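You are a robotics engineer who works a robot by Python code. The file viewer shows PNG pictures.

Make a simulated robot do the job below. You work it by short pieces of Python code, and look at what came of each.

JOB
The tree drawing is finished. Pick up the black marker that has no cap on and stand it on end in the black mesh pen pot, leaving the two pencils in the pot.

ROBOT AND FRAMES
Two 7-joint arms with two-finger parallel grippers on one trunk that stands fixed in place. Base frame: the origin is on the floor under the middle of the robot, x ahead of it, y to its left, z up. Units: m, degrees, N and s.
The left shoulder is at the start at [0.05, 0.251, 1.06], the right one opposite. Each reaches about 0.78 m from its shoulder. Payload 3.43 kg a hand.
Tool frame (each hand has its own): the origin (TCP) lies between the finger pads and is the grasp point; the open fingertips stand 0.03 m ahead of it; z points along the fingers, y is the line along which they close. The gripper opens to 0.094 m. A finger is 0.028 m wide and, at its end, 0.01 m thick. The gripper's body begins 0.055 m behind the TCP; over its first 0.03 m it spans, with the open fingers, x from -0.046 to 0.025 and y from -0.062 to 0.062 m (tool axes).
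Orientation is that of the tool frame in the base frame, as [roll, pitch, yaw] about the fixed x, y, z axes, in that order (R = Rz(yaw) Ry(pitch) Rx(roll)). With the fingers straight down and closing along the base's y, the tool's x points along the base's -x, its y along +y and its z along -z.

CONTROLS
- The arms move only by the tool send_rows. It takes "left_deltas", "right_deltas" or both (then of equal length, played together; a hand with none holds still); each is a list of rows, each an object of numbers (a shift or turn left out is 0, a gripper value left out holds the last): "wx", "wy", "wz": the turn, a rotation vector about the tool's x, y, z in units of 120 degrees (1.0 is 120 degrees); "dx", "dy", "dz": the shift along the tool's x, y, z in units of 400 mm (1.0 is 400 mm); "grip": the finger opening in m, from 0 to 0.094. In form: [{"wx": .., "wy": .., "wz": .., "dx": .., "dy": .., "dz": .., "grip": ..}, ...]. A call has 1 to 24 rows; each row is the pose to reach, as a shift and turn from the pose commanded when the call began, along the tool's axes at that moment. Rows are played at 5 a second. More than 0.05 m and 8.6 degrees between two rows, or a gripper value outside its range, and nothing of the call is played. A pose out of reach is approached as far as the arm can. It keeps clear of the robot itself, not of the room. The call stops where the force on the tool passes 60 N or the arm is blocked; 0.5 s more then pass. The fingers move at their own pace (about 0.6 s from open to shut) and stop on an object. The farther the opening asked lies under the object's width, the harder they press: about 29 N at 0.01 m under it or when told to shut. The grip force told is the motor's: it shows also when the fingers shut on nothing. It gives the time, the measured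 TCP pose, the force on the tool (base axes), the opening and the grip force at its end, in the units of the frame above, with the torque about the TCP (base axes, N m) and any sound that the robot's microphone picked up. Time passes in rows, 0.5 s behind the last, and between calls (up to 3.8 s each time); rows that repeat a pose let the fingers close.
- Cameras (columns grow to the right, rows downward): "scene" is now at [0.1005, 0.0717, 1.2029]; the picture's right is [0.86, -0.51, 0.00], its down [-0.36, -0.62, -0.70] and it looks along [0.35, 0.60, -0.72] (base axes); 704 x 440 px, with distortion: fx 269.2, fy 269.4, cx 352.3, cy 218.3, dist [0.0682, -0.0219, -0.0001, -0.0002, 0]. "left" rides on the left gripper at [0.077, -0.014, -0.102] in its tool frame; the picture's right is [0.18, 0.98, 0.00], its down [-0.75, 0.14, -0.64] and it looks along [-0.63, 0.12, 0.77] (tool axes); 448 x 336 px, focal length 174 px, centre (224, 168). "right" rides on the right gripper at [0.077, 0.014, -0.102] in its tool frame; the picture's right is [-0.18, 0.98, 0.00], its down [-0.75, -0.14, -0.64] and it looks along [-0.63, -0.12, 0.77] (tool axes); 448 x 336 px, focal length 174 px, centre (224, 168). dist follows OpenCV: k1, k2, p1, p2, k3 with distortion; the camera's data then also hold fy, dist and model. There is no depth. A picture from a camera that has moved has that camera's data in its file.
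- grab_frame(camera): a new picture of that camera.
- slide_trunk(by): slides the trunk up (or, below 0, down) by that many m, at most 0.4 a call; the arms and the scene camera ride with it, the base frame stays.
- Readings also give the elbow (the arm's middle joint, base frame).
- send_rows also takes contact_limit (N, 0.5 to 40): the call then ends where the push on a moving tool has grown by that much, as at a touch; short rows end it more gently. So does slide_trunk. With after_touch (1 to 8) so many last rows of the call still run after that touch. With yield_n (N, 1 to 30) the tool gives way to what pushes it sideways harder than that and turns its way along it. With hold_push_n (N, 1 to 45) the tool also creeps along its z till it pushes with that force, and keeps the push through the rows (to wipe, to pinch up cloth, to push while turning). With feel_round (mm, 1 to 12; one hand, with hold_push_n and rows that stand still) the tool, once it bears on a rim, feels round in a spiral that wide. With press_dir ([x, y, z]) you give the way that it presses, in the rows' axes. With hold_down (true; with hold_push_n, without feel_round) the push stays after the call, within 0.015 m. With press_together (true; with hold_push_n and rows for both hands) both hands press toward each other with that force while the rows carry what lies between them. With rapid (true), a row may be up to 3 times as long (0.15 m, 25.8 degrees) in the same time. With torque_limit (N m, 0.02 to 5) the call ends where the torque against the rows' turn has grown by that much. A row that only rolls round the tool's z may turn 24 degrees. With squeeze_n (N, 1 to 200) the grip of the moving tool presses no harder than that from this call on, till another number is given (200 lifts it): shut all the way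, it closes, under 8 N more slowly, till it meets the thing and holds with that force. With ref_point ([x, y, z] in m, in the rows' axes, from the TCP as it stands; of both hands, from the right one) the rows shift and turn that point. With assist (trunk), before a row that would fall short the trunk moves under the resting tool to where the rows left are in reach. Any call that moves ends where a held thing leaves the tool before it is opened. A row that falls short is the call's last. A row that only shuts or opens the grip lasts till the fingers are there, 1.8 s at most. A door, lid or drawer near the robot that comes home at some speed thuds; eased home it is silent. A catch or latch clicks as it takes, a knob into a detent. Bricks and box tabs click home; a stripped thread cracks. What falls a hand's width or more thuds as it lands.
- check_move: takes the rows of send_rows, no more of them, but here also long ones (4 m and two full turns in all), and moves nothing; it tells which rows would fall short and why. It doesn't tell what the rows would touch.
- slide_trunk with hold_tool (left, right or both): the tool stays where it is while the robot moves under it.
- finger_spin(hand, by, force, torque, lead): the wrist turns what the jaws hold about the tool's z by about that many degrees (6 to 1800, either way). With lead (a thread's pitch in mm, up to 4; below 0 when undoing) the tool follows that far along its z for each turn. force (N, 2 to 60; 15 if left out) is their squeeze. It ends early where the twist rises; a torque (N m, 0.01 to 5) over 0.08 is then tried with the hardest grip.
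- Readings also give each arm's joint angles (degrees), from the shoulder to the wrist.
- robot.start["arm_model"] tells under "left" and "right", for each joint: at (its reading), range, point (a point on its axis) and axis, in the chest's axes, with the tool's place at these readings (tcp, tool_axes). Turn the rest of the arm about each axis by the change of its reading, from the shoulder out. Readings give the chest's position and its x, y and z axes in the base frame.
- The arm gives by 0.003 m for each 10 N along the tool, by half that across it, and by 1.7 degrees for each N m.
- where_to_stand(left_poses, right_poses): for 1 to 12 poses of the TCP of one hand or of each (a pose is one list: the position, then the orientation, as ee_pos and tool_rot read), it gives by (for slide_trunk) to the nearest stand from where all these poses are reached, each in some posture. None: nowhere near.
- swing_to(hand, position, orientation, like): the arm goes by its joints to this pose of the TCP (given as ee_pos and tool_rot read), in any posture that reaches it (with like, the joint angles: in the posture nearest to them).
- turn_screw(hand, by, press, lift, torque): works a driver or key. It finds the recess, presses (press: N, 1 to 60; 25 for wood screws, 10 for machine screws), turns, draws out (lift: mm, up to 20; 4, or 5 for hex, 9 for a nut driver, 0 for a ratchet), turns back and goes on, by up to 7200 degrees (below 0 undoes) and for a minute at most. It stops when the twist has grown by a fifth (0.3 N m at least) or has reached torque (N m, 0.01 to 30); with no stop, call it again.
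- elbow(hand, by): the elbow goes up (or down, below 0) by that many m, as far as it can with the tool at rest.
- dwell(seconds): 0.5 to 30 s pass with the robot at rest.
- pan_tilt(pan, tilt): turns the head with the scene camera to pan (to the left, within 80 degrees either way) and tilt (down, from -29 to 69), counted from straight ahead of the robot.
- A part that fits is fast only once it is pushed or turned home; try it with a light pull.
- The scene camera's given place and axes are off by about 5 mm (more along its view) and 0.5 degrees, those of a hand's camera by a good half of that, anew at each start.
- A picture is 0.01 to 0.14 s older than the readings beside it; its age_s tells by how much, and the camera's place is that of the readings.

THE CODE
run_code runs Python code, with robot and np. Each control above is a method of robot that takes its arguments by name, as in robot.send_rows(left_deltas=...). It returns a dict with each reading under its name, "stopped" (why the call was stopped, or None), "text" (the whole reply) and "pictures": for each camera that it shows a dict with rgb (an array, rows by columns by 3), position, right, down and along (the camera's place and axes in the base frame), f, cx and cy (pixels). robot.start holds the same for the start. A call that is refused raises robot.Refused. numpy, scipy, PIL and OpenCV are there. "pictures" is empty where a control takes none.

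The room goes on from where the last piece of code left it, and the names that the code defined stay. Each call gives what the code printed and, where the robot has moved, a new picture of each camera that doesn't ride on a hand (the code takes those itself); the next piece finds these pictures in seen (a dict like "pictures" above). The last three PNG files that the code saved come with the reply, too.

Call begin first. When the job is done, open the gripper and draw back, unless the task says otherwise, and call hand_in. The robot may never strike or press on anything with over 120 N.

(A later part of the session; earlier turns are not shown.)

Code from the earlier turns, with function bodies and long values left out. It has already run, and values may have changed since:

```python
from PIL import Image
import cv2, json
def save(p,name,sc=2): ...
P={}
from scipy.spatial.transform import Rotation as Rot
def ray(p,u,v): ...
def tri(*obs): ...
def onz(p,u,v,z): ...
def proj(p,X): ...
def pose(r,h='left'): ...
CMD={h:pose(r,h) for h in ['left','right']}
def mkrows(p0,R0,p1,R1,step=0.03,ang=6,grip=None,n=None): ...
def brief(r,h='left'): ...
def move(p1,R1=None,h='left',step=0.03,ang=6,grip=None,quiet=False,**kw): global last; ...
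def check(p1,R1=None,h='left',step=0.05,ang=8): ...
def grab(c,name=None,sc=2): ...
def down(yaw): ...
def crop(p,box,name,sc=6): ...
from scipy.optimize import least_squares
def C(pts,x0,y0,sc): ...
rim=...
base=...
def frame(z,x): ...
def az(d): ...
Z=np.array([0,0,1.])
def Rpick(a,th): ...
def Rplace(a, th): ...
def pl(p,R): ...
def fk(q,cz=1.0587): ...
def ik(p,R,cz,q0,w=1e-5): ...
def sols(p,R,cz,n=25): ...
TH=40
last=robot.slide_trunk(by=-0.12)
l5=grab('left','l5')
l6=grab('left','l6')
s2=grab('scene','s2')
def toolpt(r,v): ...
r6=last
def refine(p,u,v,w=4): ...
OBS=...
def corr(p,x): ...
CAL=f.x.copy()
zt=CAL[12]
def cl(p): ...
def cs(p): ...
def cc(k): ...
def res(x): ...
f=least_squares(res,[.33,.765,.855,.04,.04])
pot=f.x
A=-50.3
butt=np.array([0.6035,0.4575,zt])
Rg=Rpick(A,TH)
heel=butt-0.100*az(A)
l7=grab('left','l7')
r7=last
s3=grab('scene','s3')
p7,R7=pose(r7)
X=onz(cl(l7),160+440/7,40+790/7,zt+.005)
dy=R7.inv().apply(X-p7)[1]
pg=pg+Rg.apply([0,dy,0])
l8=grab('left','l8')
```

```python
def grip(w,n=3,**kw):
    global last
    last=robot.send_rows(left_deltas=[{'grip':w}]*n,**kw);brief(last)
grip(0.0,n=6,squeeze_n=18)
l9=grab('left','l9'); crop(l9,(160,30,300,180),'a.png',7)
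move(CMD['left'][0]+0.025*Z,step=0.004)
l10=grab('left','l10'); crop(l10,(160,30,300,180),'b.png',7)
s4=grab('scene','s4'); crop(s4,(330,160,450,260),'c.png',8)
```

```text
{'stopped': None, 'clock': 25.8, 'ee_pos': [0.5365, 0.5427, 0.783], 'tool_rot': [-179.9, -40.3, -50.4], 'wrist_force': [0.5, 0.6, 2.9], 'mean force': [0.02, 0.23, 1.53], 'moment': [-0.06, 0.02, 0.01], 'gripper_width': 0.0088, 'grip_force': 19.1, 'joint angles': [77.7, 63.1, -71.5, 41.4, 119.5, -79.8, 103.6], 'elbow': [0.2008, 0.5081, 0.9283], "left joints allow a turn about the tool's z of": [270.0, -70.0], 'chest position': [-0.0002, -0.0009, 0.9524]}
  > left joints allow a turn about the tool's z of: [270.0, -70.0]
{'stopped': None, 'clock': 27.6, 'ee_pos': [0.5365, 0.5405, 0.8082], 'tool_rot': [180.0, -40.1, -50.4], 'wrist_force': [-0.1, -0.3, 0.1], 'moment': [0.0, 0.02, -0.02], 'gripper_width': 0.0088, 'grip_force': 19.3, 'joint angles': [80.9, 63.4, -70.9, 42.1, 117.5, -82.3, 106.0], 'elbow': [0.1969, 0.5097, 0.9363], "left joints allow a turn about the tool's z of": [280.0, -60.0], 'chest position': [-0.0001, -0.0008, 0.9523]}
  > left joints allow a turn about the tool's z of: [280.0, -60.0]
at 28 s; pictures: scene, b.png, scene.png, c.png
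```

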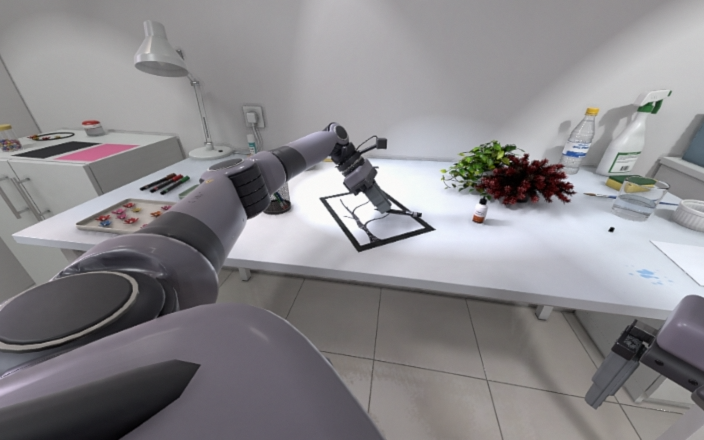

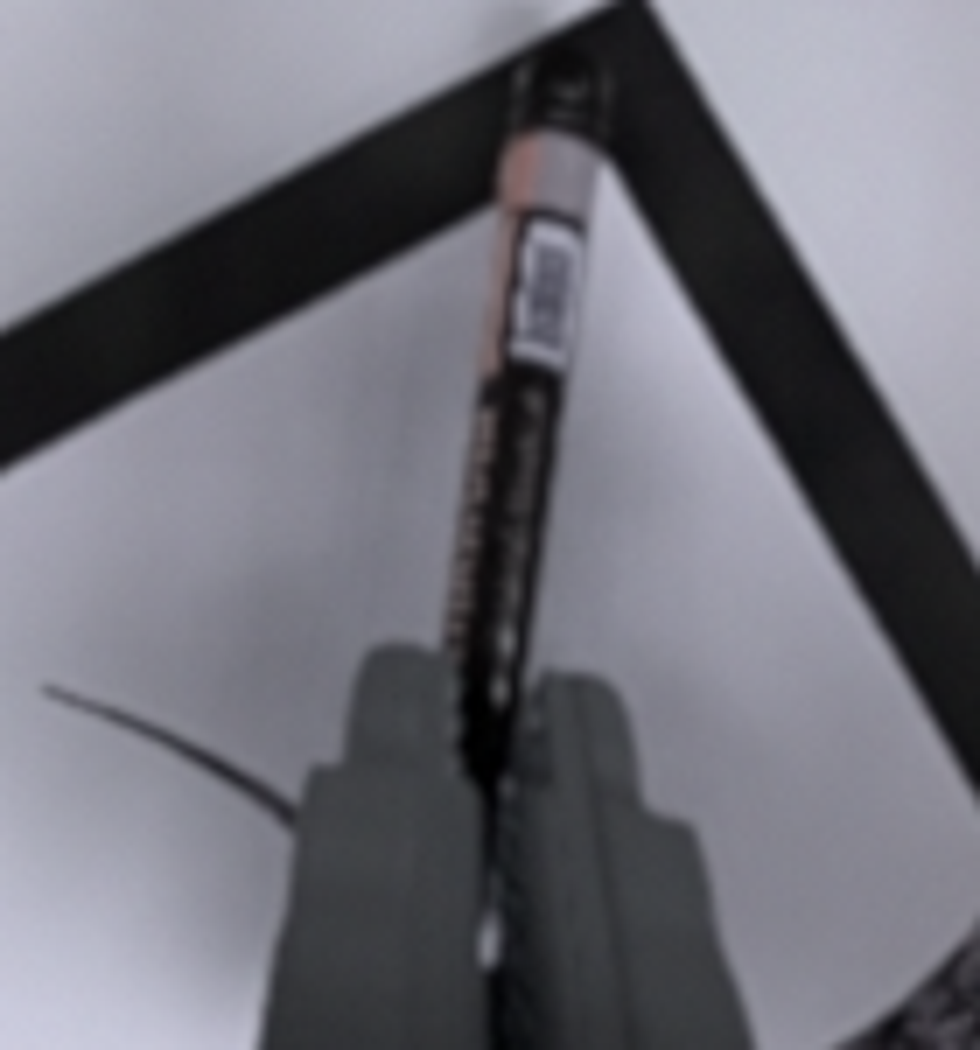

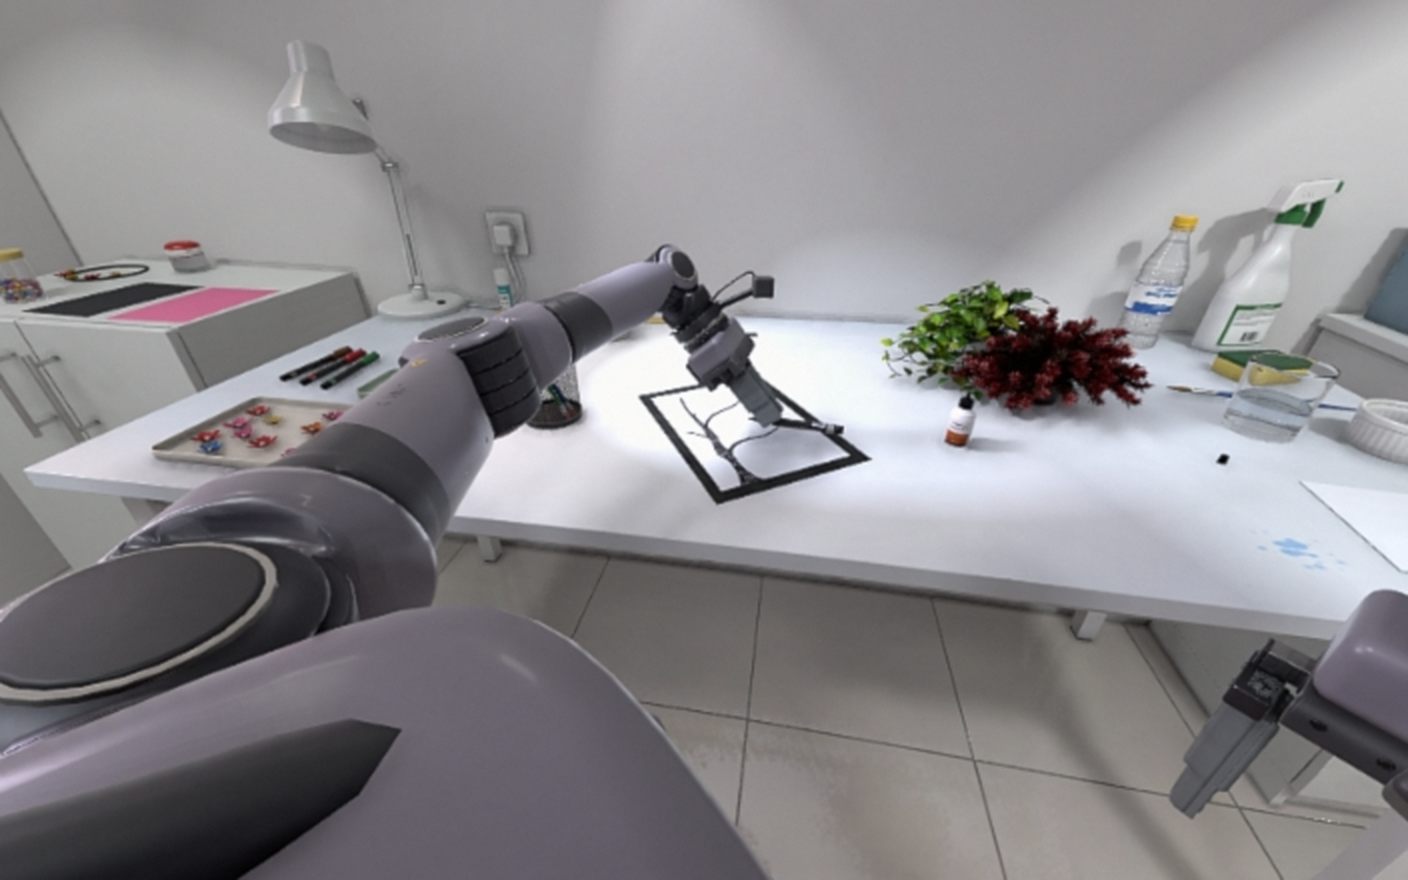

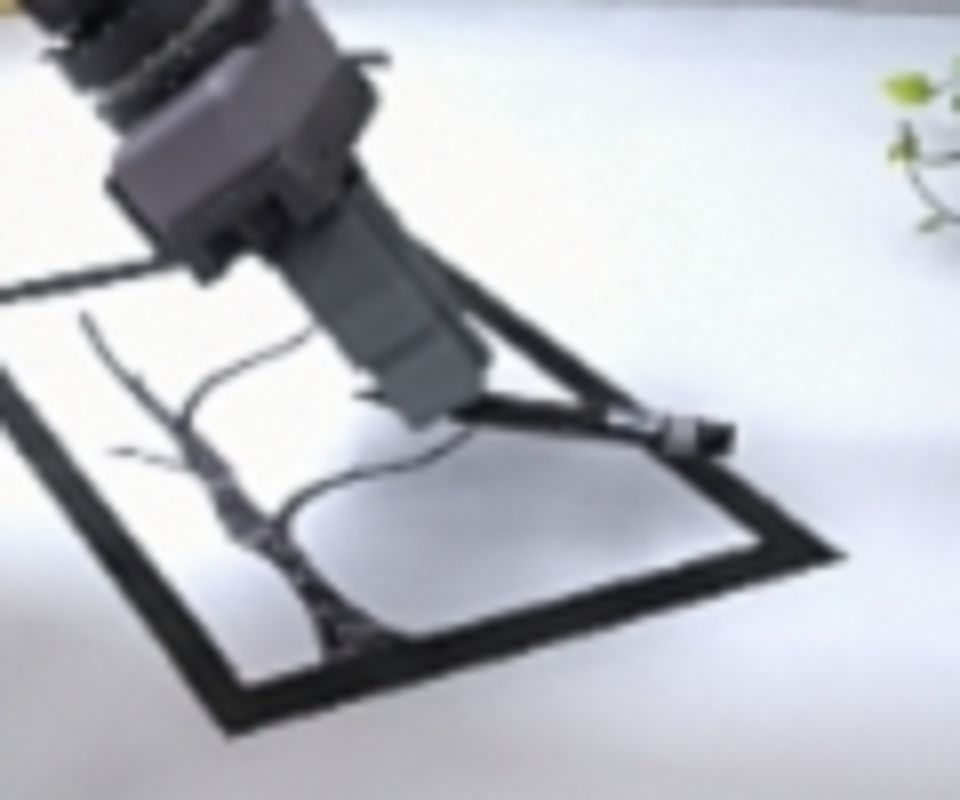

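```python
move([0.50,0.53,0.90],step=0.012,quiet=True)
last=robot.slide_trunk(by=0.10);brief(last)
CMD['left']=(pose(last)[0],CMD['left'][1]); CMD['right']=pose(last,'right')
Rp=Rplace(35,40)
check([0.46,0.58,1.0],Rp)
```

```text
DEVIATION [ 0.0126  0.0047 -0.0385] 0.4705560380450581
{'stopped': None, 'clock': 31.1, 'ee_pos': [0.5142, 0.5338, 0.962], 'tool_rot': [-179.8, -40.2, -50.3], 'wrist_force': [-0.7, -0.7, -0.5], 'moment': [-0.02, 0.01, -0.01], 'gripper_width': 0.0002, 'grip_force': 22.5, 'joint angles': [84.8, 69.3, -68.4, 52.9, 115.1, -85.8, 114.2], 'elbow': [0.1737, 0.5212, 1.0455], 'chest position': [-0.0011, 0.0004, 1.0533]}
every row is in reach
at 31 s; pictures: scene
```

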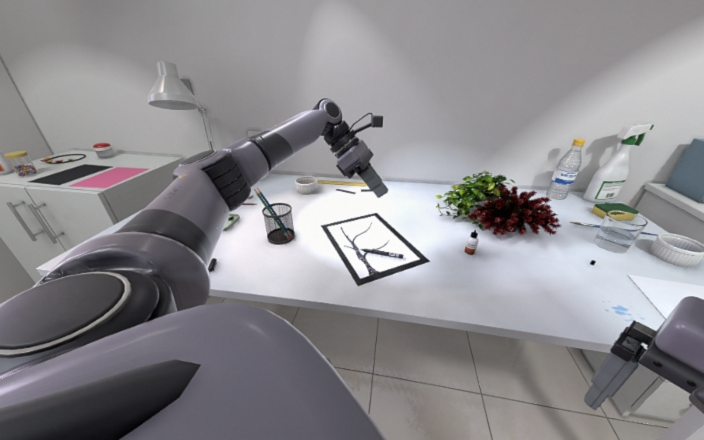

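```python
print(last['text'][-300:])
grip(0.06,n=2)
l11=grab('left','l11'); crop(l11,(170,70,310,200),'a.png',7)
s5=grab('scene','s5'); crop(s5,(310,200,440,300),'c.png',8)
grab('left')
```

```text
.2
right_joint angles: [99.8, 7.4, -85.1, 88.3, -80.3, 96.4, -98.3]
right_elbow: [0.343, -0.2727, 1.1035]
trunk travel left (down, up): [-0.269, 0.163]
chest position: [-0.0011, 0.0004, 1.0533]
chest axes: [[1.0, 0.0, -0.0001], [0.0, 1.0, -0.0001], [0.0001, 0.0001, 1.0]]
head pan, tilt: [55.0, 29.9]
{'stopped': None, 'clock': 32.0, 'ee_pos': [0.5142, 0.5337, 0.962], 'tool_rot': [-179.7, -40.2, -50.4], 'wrist_force': [-0.2, -1.0, 0.1], 'mean force': [-0.13, 0.11, 0.12], 'moment': [-0.01, 0.01, 0.01], 'gripper_width': 0.0601, 'grip_force': 0.1, 'joint angles': [84.8, 69.3, -68.4, 52.9, 115.1, -85.8, 114.2], 'elbow': [0.1737, 0.5212, 1.0455], "left joints allow a turn about the tool's z of": [280.0, -60.0], 'chest position': [-0.0012, 0.0003, 1.0533]}
  > left joints allow a turn about the tool's z of: [280.0, -60.0]
at 32 s; pictures: scene, scene.png, c.png, left.png
```

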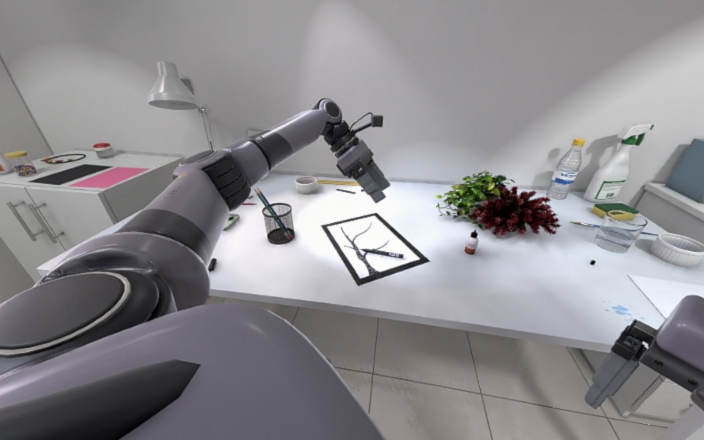

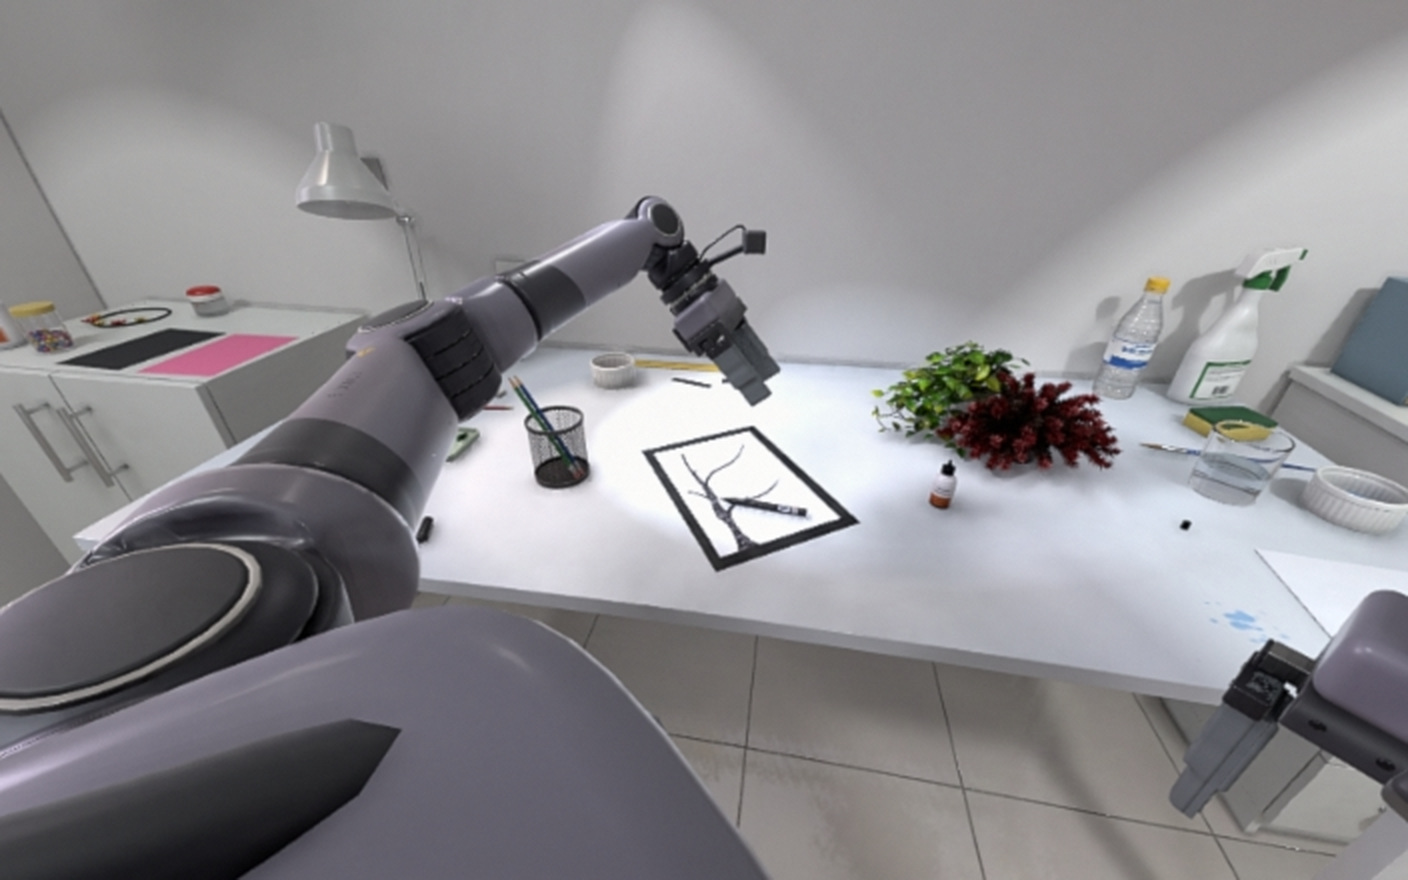

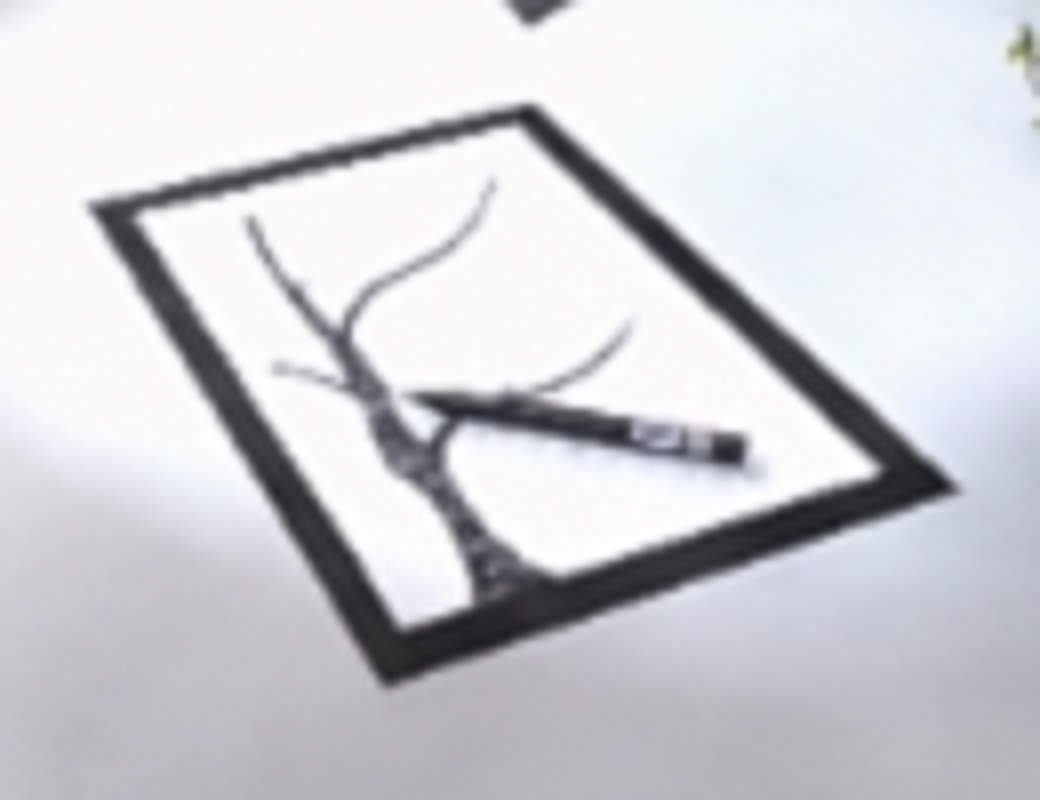

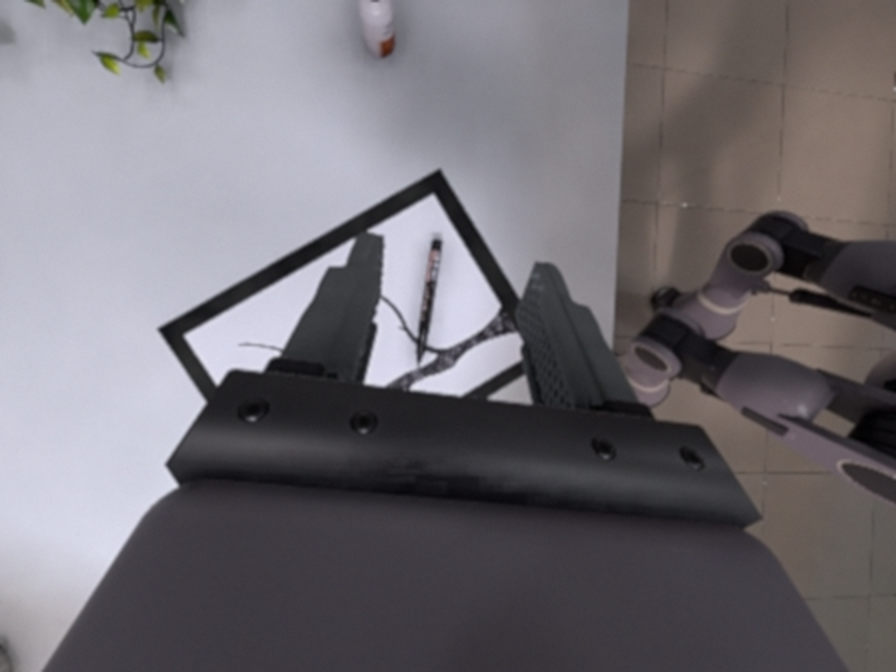

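```python
b=onz(cl(l11),437.5/2,239/2,zt+.005);t=onz(cl(l11),420/2,362/2,zt+.005);print(b,t,np.linalg.norm(b-t))
print(onz(cs(s5),310+745/8,200+450/8,zt+.005),onz(cs(s5),310+402/8,200+396/8,zt+.005))
A=np.degrees(np.arctan2(*(b-t)[1::-1]));print(A)
gp=b-0.082*az(A); gp[2]=zt+0.031
qc=np.array(last['left_joint angles'])
for nm,R in [('cam tip side',down(A)),('cam butt side',down(A+180))]:
    print(nm,robot.where_to_stand(left_poses=[pl(gp,R),pl(gp+.08*Z,R)])['text'],ik(gp,R,.95,qc))
def Rtop(a,al): # camera on top, tool z depressed by al
    t=np.radians(al); return frame(np.cos(t)*az(a)-np.sin(t)*Z, np.sin(t)*az(a)+np.cos(t)*Z)
for a in [26,45,60]:
    R=Rtop(a,5); p=np.array([0.359,0.774,0.865])-R.apply([0,0,0.025])
    for cz in [1.0,1.06]:
        q,e=ik(p,R,cz,np.array([70,100,-80,100,30,-60,-100.]));print(a,cz,q.round(0),round(e,4),fk(q,cz)[2][3])
```

```text
[0.5687 0.4704 0.7558] [0.4931 0.5613 0.7558] 0.11815002852374996
[0.5704 0.4759 0.7558] [0.4925 0.5679 0.7558]
-50.26323690757394
cam tip side by: 0.0 (array([ 90.7716,  56.2994, -86.1531,  51.1753,  87.5104, -93.7619,
       -55.4584]), np.float64(8.576706032278312e-06))
cam butt side by: 0.0 (array([ 90.1369,  56.2552, -84.8711,  51.1564,  86.7606, -94.127 ,
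       124.5196]), np.float64(1.174203939966896e-06))
26 1.0 [ 39. 111. -87.  85. -79. -38.  12.] 0.0 [-0.0031  0.5367  1.0681]
26 1.06 [ 40. 102. -95.  79. -78. -45.  11.] 0.0 [0.0197 0.546  1.093 ]
45 1.0 [  85.  111. -109.   97.  -30.  -35.  -53.] 0.0 [-0.0409  0.5352  1.002 ]
45 1.06 [  63.  103. -106.   91.  -40.  -46.  -30.] 0.0 [0.0066 0.5458 1.0763]
60 1.0 [ 68. 104. -96.  99. -12. -57. -60.] 0.0 [0.0002 0.5447 1.0181]
60 1.06 [ 59.  97. -99.  93. -18. -60. -47.] 0.0 [0.0323 0.5488 1.0669]
at 32 s; pictures: scene
```

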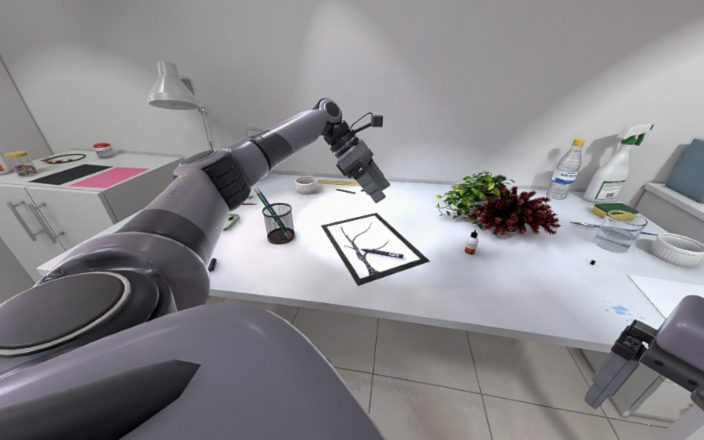

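```python
CMD['left']=pose(last)
move([0.50,0.52,0.93],down(110),quiet=True)
move([0.505,0.525,0.92],down(30),quiet=True,ang=8)
move([gp[0],gp[1],0.91],down(A),ang=8)
last=robot.slide_trunk(by=-0.08);brief(last)
CMD['left']=(pose(last)[0],CMD['left'][1]); CMD['right']=pose(last,'right')
Rg=down(A)
move([gp[0],gp[1],0.805],Rg,grip=0.03,step=0.008)
r12=last;l12=grab('left','l12'); crop(l12,(160,70,300,210),'a.png',7)
s6=grab('scene','s6'); crop(s6,(320,160,440,260),'c.png',8)
grab('left');
```

```text
{'stopped': None, 'clock': 39.5, 'ee_pos': [0.5165, 0.5342, 0.9098], 'tool_rot': [-179.8, 0.0, 129.7], 'wrist_force': [-0.8, -0.5, 0.3], 'moment': [-0.03, 0.02, -0.01], 'gripper_width': 0.0601, 'grip_force': 0.1, 'joint angles': [89.3, 55.5, -79.4, 50.1, 83.3, -97.7, -56.2], 'elbow': [0.2354, 0.4854, 1.0663], "left joints allow a turn about the tool's z of": [110.0, -230.0], 'chest position': [-0.0002, -0.0004, 1.064]}
  > left joints allow a turn about the tool's z of: [110.0, -230.0]
{'stopped': None, 'clock': 41.0, 'ee_pos': [0.5166, 0.5339, 0.8307], 'tool_rot': [-179.7, -0.1, 129.6], 'wrist_force': [-0.6, 0.9, 0.7], 'moment': [-0.02, 0.03, 0.01], 'gripper_width': 0.0601, 'grip_force': 0.0, 'joint angles': [89.8, 55.5, -80.1, 50.0, 83.7, -97.6, -56.4], 'elbow': [0.2343, 0.4876, 0.9858], 'chest position': [0.0004, -0.0002, 0.982]}
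{'stopped': None, 'clock': 42.2, 'ee_pos': [0.5148, 0.5347, 0.8038], 'tool_rot': [-179.7, -0.1, 129.6], 'wrist_force': [0.2, 0.2, -0.2], 'moment': [0.02, -0.02, 0.0], 'gripper_width': 0.0317, 'grip_force': 0.4, 'joint angles': [86.3, 56.3, -79.7, 51.3, 84.0, -94.5, -55.8], 'elbow': [0.231, 0.489, 0.9758], "left joints allow a turn about the tool's z of": [110.0, -230.0], 'chest position': [0.0005, -0.0003, 0.982]}
  > left joints allow a turn about the tool's z of: [110.0, -230.0]
at 42 s; pictures: scene, scene.png, c.png, left.png
```

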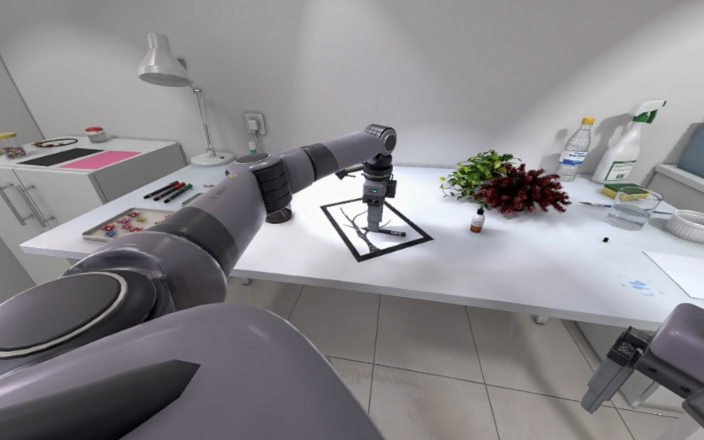

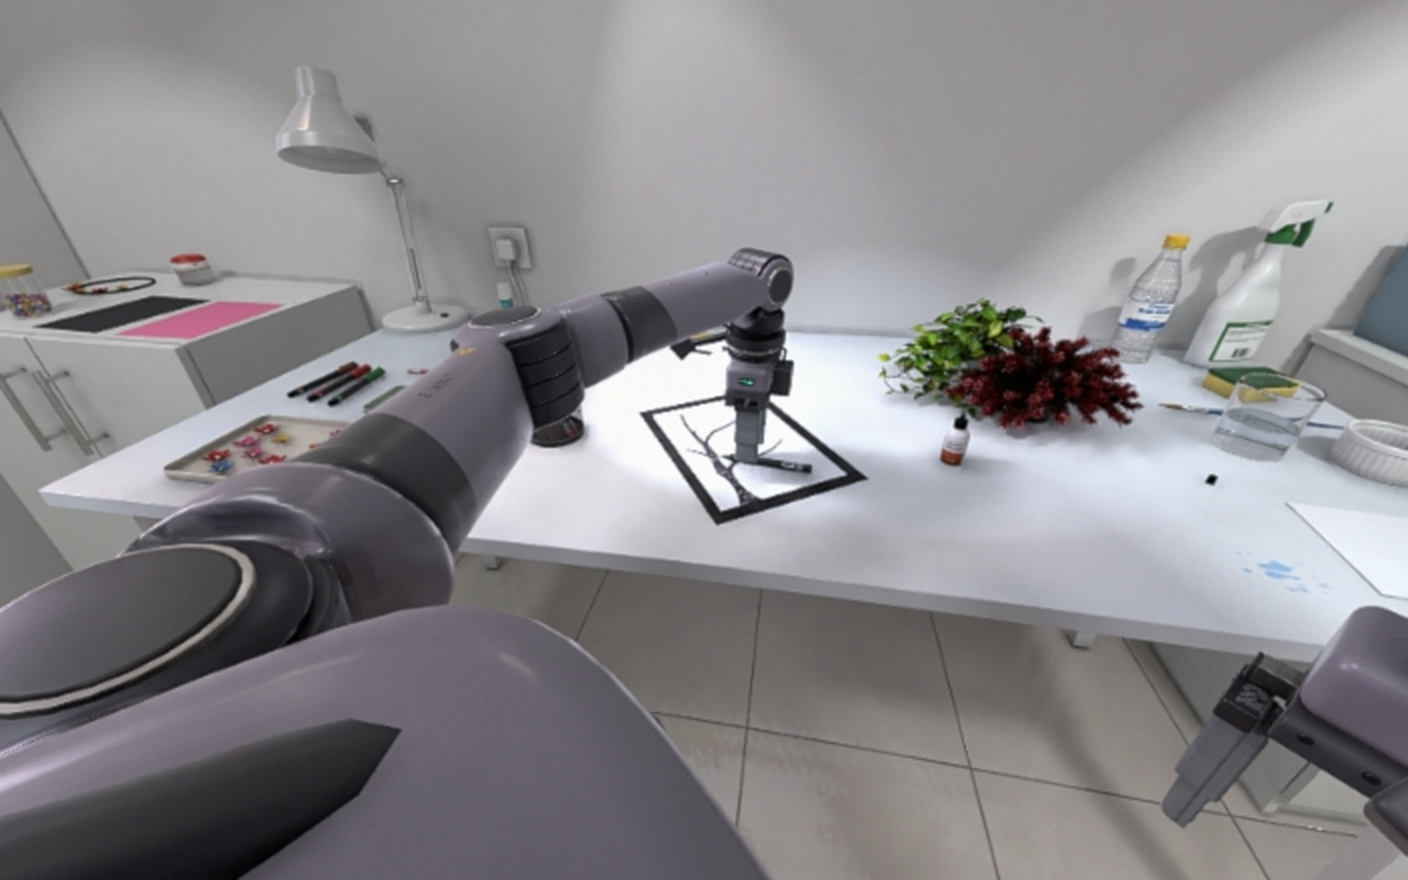

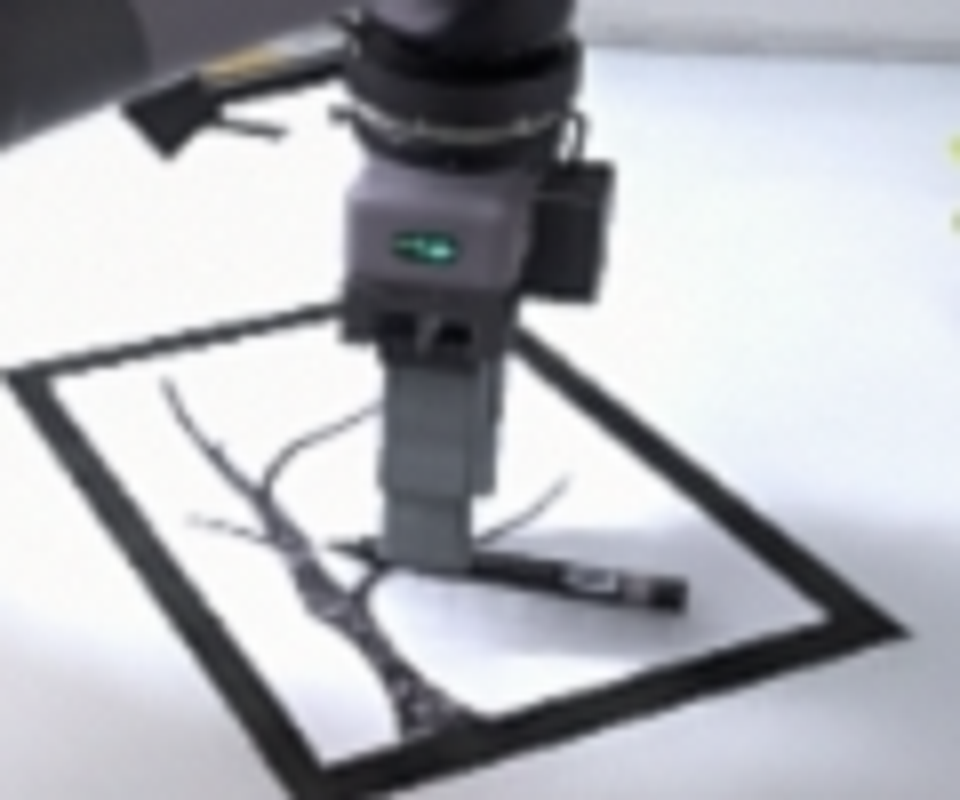

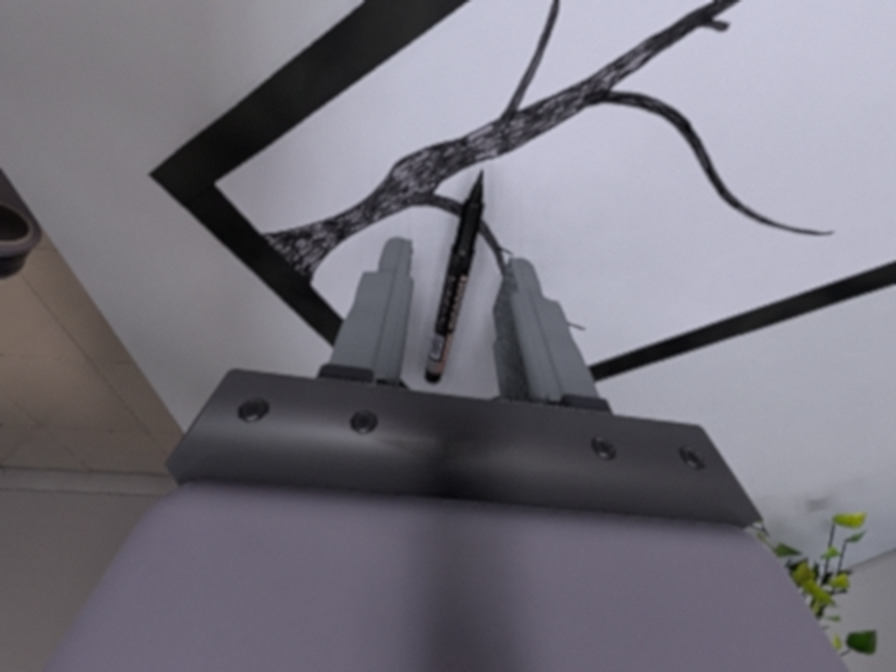

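```python
p12,R12=pose(r12)
t=onz(cl(l12),482.5/2,169/2,zt+.005);b=onz(cl(l12),432/2,379/2,zt+.005);print(t,b,np.linalg.norm(t-b),R12.inv().apply(t-p12),R12.inv().apply(b-p12))
A=np.degrees(np.arctan2(*(b-t)[1::-1]));print(A)
gp=t+0.040*az(A); gp[2]=zt+0.030; print(gp)
Rg=down(A)
move(gp+0.012*Z,Rg,step=0.004)
move(gp-0.005*Z,Rg,step=0.0012,contact_limit=2.5)
r13=last;l13=grab('left','l13'); crop(l13,(160,70,300,210),'a.png',7)
```

```text
[0.492  0.5675 0.7558] [0.5703 0.4715 0.7558] 0.12386133509827794 [0.0398 0.0036 0.048 ] [-0.0841  0.0027  0.0478]
-50.79673833128479
[0.5173 0.5365 0.7808]
{'stopped': None, 'clock': 43.9, 'ee_pos': [0.5177, 0.5379, 0.7908], 'tool_rot': [-179.8, 0.0, 129.3], 'wrist_force': [-0.3, -0.3, -0.6], 'moment': [0.0, -0.01, 0.02], 'gripper_width': 0.0302, 'grip_force': 0.0, 'joint angles': [84.8, 55.5, -79.7, 49.5, 84.0, -92.9, -57.3], 'elbow': [0.2334, 0.485, 0.9695], "left joints allow a turn about the tool's z of": [110.0, -230.0], 'chest position': [0.0005, -0.0002, 0.982]}
  > left joints allow a turn about the tool's z of: [110.0, -230.0]
DEVIATION [0.0001 0.0013 0.0055] 0.2221672686005446
{'stopped': "stopped in row 12 (left hand): the force on the tool changed by as much as was asked; the commanded pose now lies on the row's line, as far along as the tool got", 'clock': 46.9, 'ee_pos': [0.5174, 0.5378, 0.7813], 'tool_rot': [-179.8, 0.0, 129.3], 'wrist_force': [0.3, 1.1, 0.3], 'moment': [-0.04, -0.02, 0.01], 'gripper_width': 0.0302, 'grip_force': 0.0, 'joint angles': [83.5, 55.6, -79.5, 49.7, 84.0, -91.8, -57.2], 'elbow': [0.232, 0.4847, 0.9659], "left joints allow a turn about the tool's z of": [110.0, -230.0], 'chest position': [0.0005, -0.0002, 0.982]}
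  > left joints allow a turn about the tool's z of: [110.0, -230.0]
  > stopped in row 12 (left hand): the force on the tool changed by as much as was asked; the commanded pose now lies on the row's line, as far along as the tool got
at 47 s; pictures: scene, left.png, a.png
```

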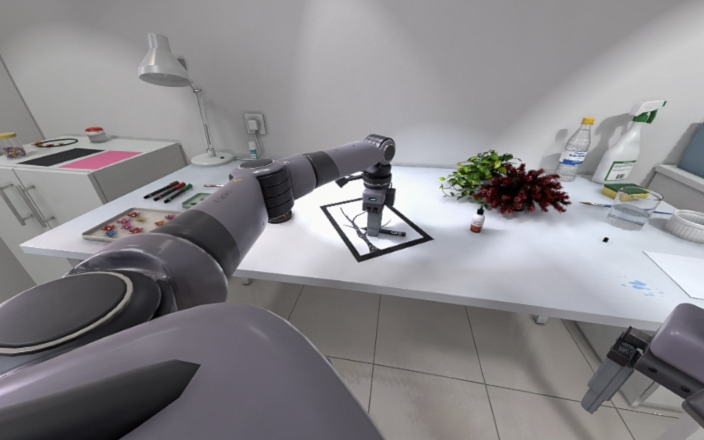

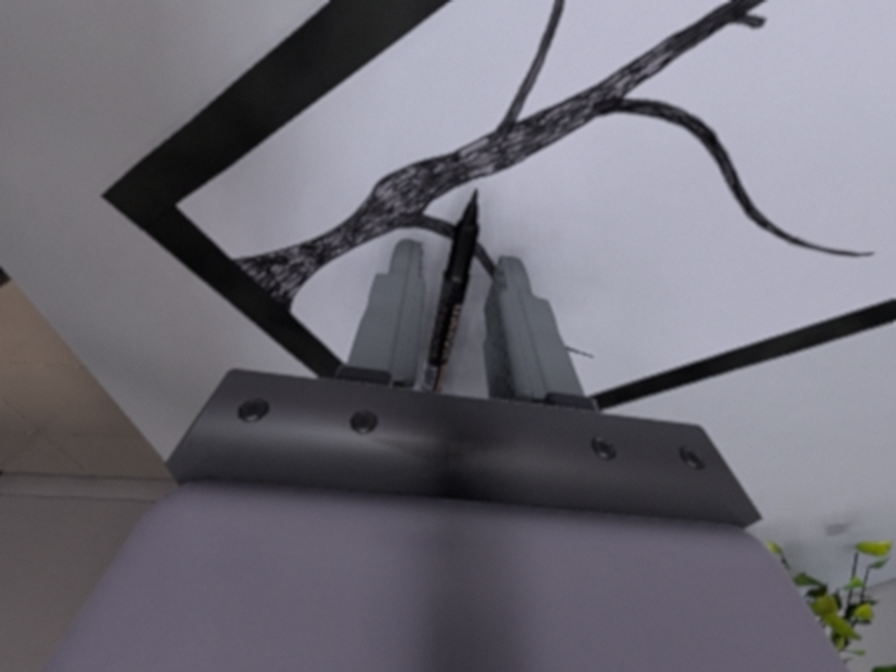

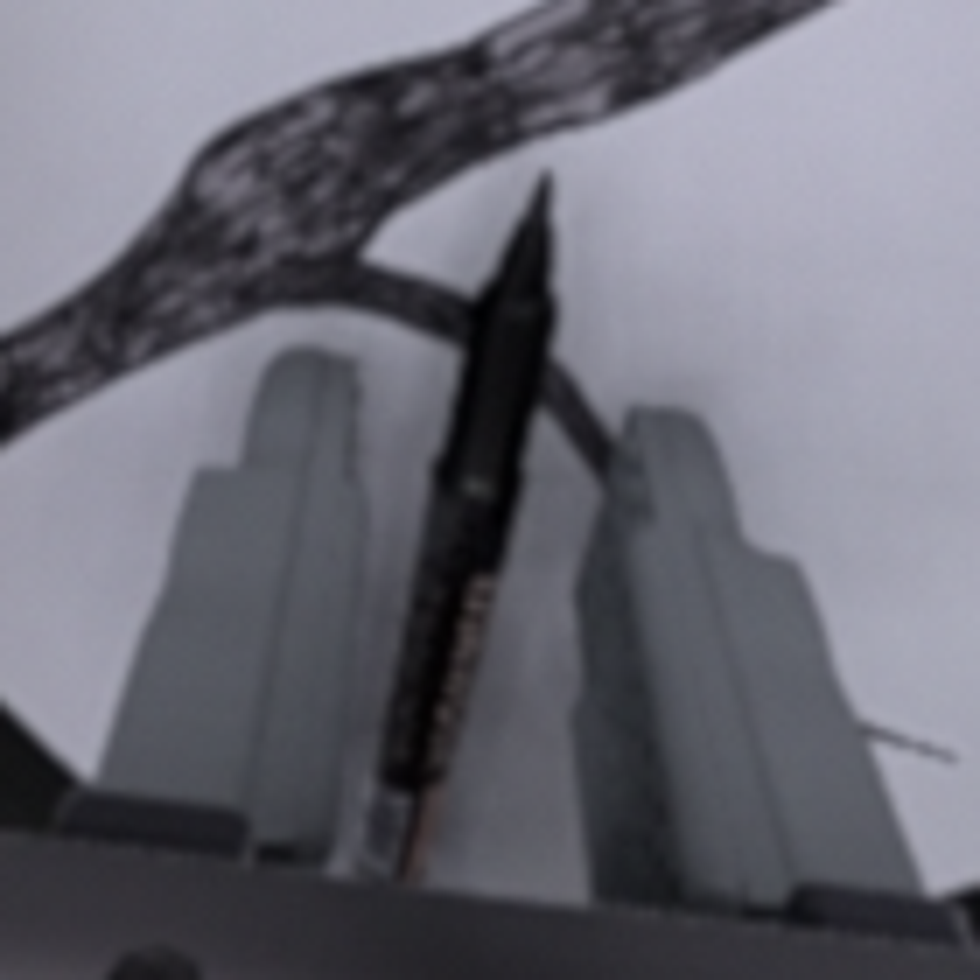

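```python
p13,R13=pose(r13)
for uv in [(548,170),(478,475)]: print(R13.inv().apply(onz(cl(l13),160+uv[0]/7,70+uv[1]/7,zt+.005)-p13))
grip(0.0,n=6,squeeze_n=15)
ims=[]
def snap():
    p=robot.grab_frame(camera='left')['pictures']['left'];ims.append(cv2.resize(p['rgb'][85:205,200:265],None,fx=5,fy=5,interpolation=cv2.INTER_CUBIC));return p
snap()
move(CMD['left'][0]+0.012*Z,step=0.003);snap()
for i in range(2):
    last=robot.dwell(seconds=3);print(last['left_gripper_width'],last['left_grip_force']);snap()
s7=grab('scene','s7'); crop(s7,(320,160,440,260),'c.png',8)
Image.fromarray(np.hstack(ims)).save('a.png')
```

```text
[ 0.0395 -0.0006  0.0255]
[ 0.0046 -0.0006  0.0255]
{'stopped': None, 'clock': 49.2, 'ee_pos': [0.5174, 0.5377, 0.7813], 'tool_rot': [-179.8, 0.0, 129.3], 'wrist_force': [-0.8, 0.3, -0.6], 'mean force': [0.05, -0.04, 0.23], 'moment': [-0.04, -0.02, 0.02], 'gripper_width': 0.0112, 'grip_force': 13.7, 'joint angles': [83.5, 55.6, -79.5, 49.7, 84.0, -91.8, -57.2], 'elbow': [0.232, 0.4847, 0.9659], "left joints allow a turn about the tool's z of": [110.0, -230.0], 'chest position': [0.0005, -0.0002, 0.982]}
  > left joints allow a turn about the tool's z of: [110.0, -230.0]
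{'stopped': None, 'clock': 50.5, 'ee_pos': [0.5162, 0.5366, 0.794], 'tool_rot': [-179.9, 0.0, 129.3], 'wrist_force': [-0.4, -0.5, -0.7], 'moment': [-0.01, 0.0, -0.04], 'gripper_width': 0.0112, 'grip_force': 13.3, 'joint angles': [84.8, 55.7, -79.1, 49.8, 83.6, -93.4, -57.2], 'elbow': [0.2354, 0.491, 0.9684], "left joints allow a turn about the tool's z of": [110.0, -230.0], 'chest position': [0.0005, -0.0002, 0.982]}
  > left joints allow a turn about the tool's z of: [110.0, -230.0]
0.0112 13.9
0.0112 14.1
at 57 s; pictures: scene, scene.png, c.png, a.png
```

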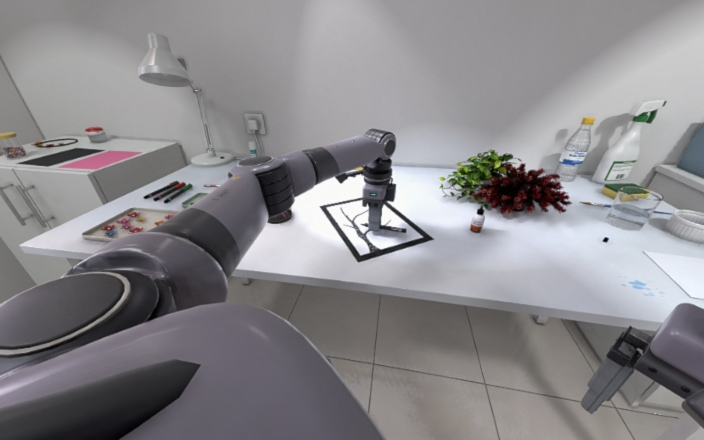

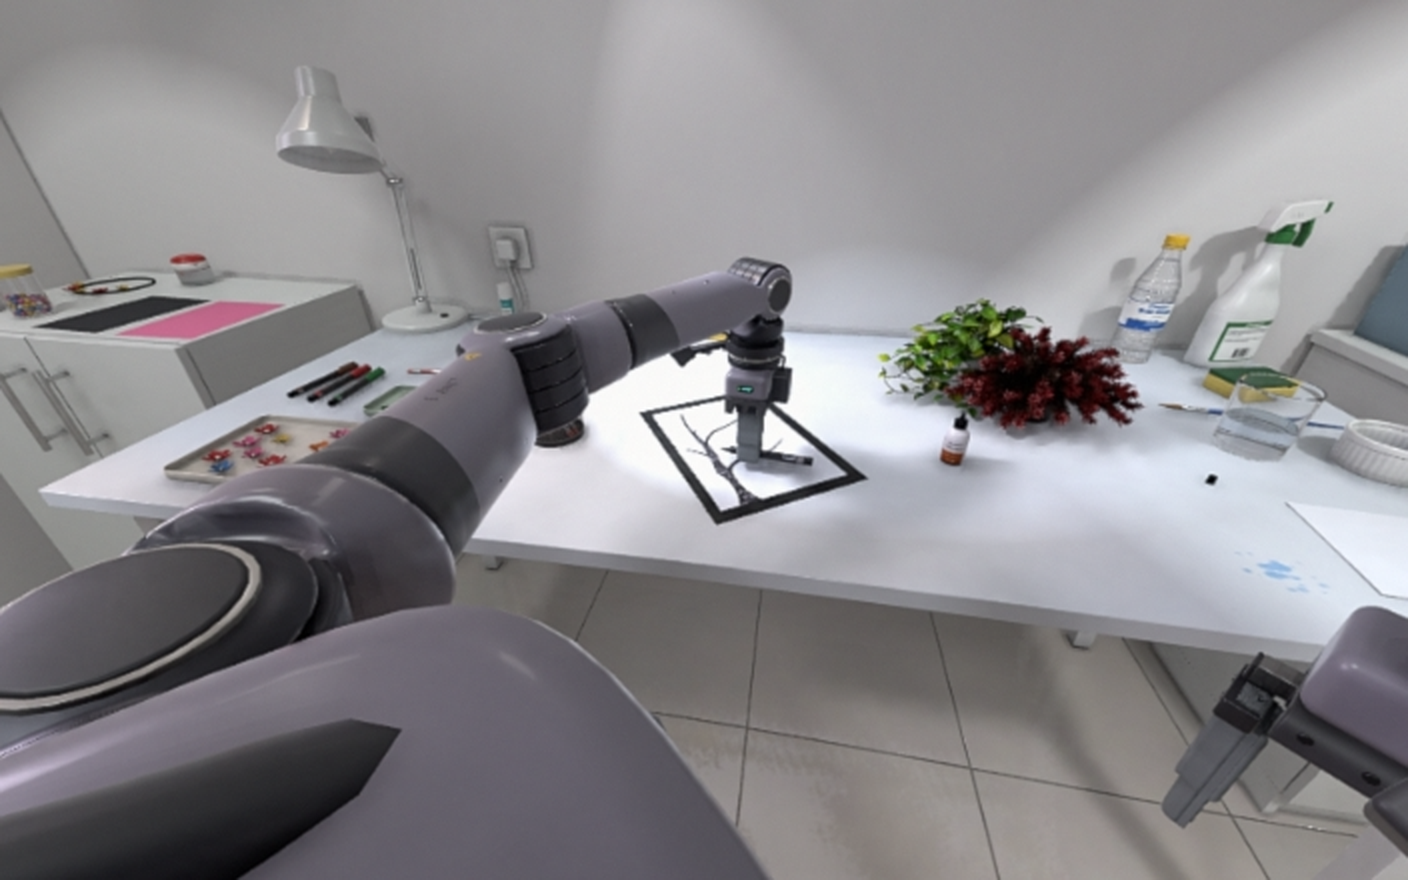

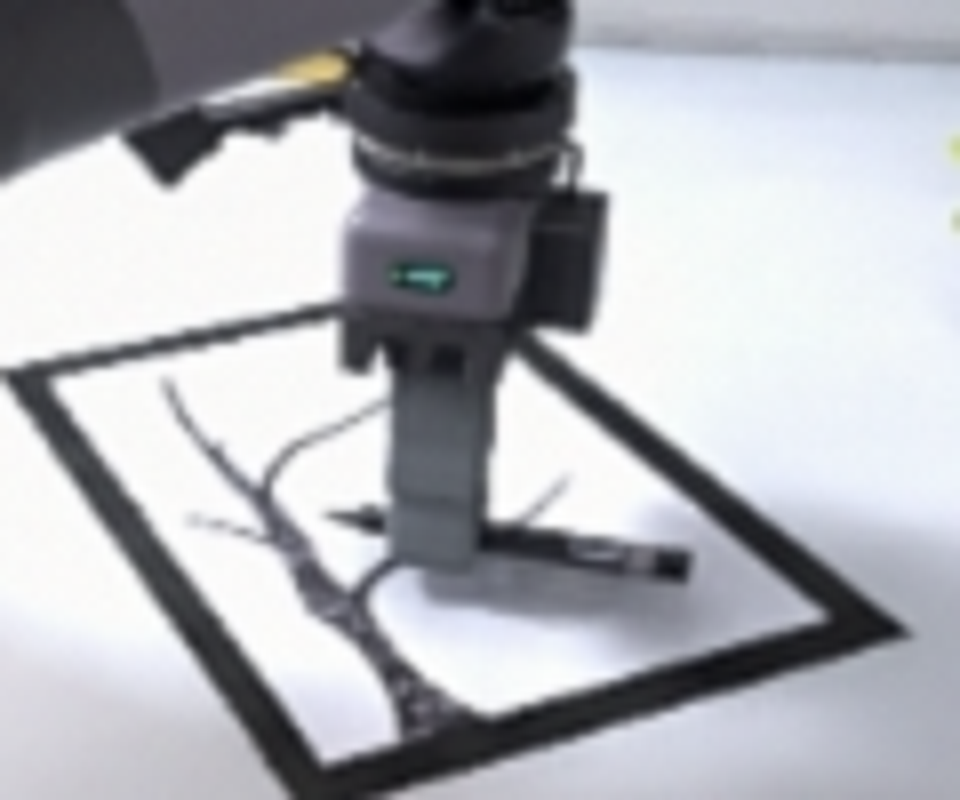

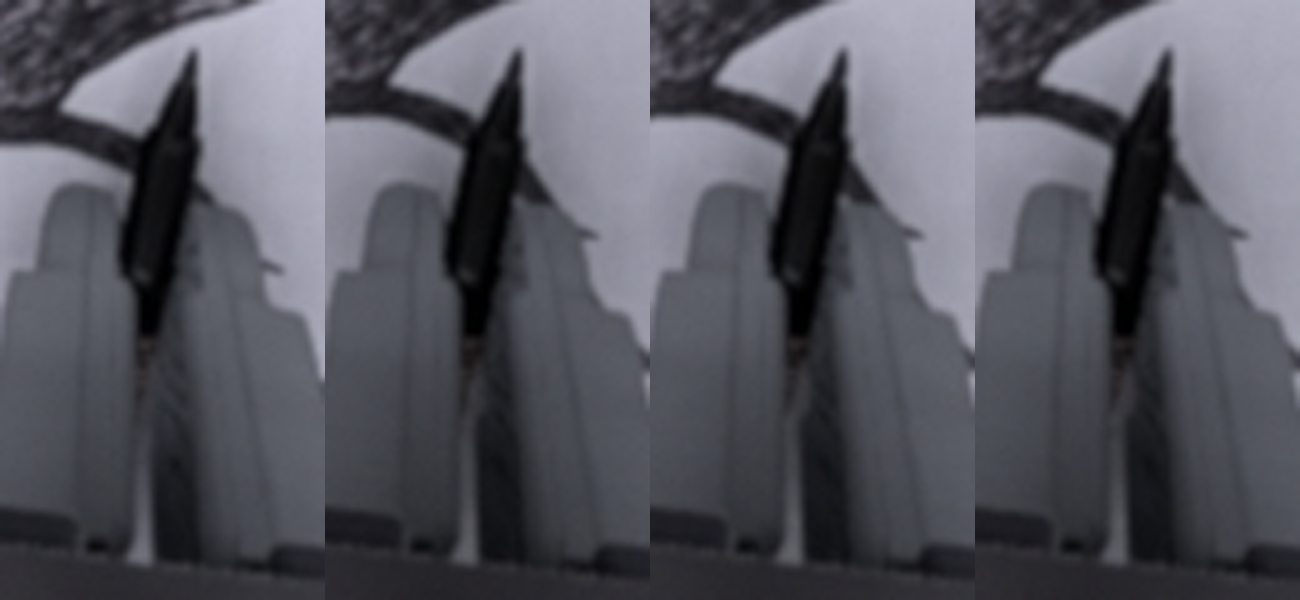

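```python
ims=[];snap()
move([0.50,0.54,0.84],step=0.006);snap()
Image.fromarray(np.hstack(ims)).save('a.png')
for a in [26,40,55]:
    print(a);p0,R0=CMD['left']
    print(robot.check_move(left_deltas=mkrows(p0,R0,[0.43,0.62,0.90],Rtop(a,5),n=20))['text'])
```

```text
{'stopped': None, 'clock': 58.7, 'ee_pos': [0.5004, 0.5389, 0.8402], 'tool_rot': [-179.9, 0.0, 129.3], 'wrist_force': [0.0, -0.8, -0.1], 'moment': [-0.03, 0.04, -0.01], 'gripper_width': 0.0112, 'grip_force': 14.1, 'joint angles': [89.1, 59.4, -77.3, 55.5, 82.9, -99.7, -55.3], 'elbow': [0.2197, 0.496, 0.9846], "left joints allow a turn about the tool's z of": [110.0, -220.0], 'chest position': [0.0005, -0.0002, 0.982]}
  > left joints allow a turn about the tool's z of: [110.0, -220.0]
26
every row is in reach
40
every row is in reach
55
every row is in reach
at 59 s; pictures: scene, a.png
```

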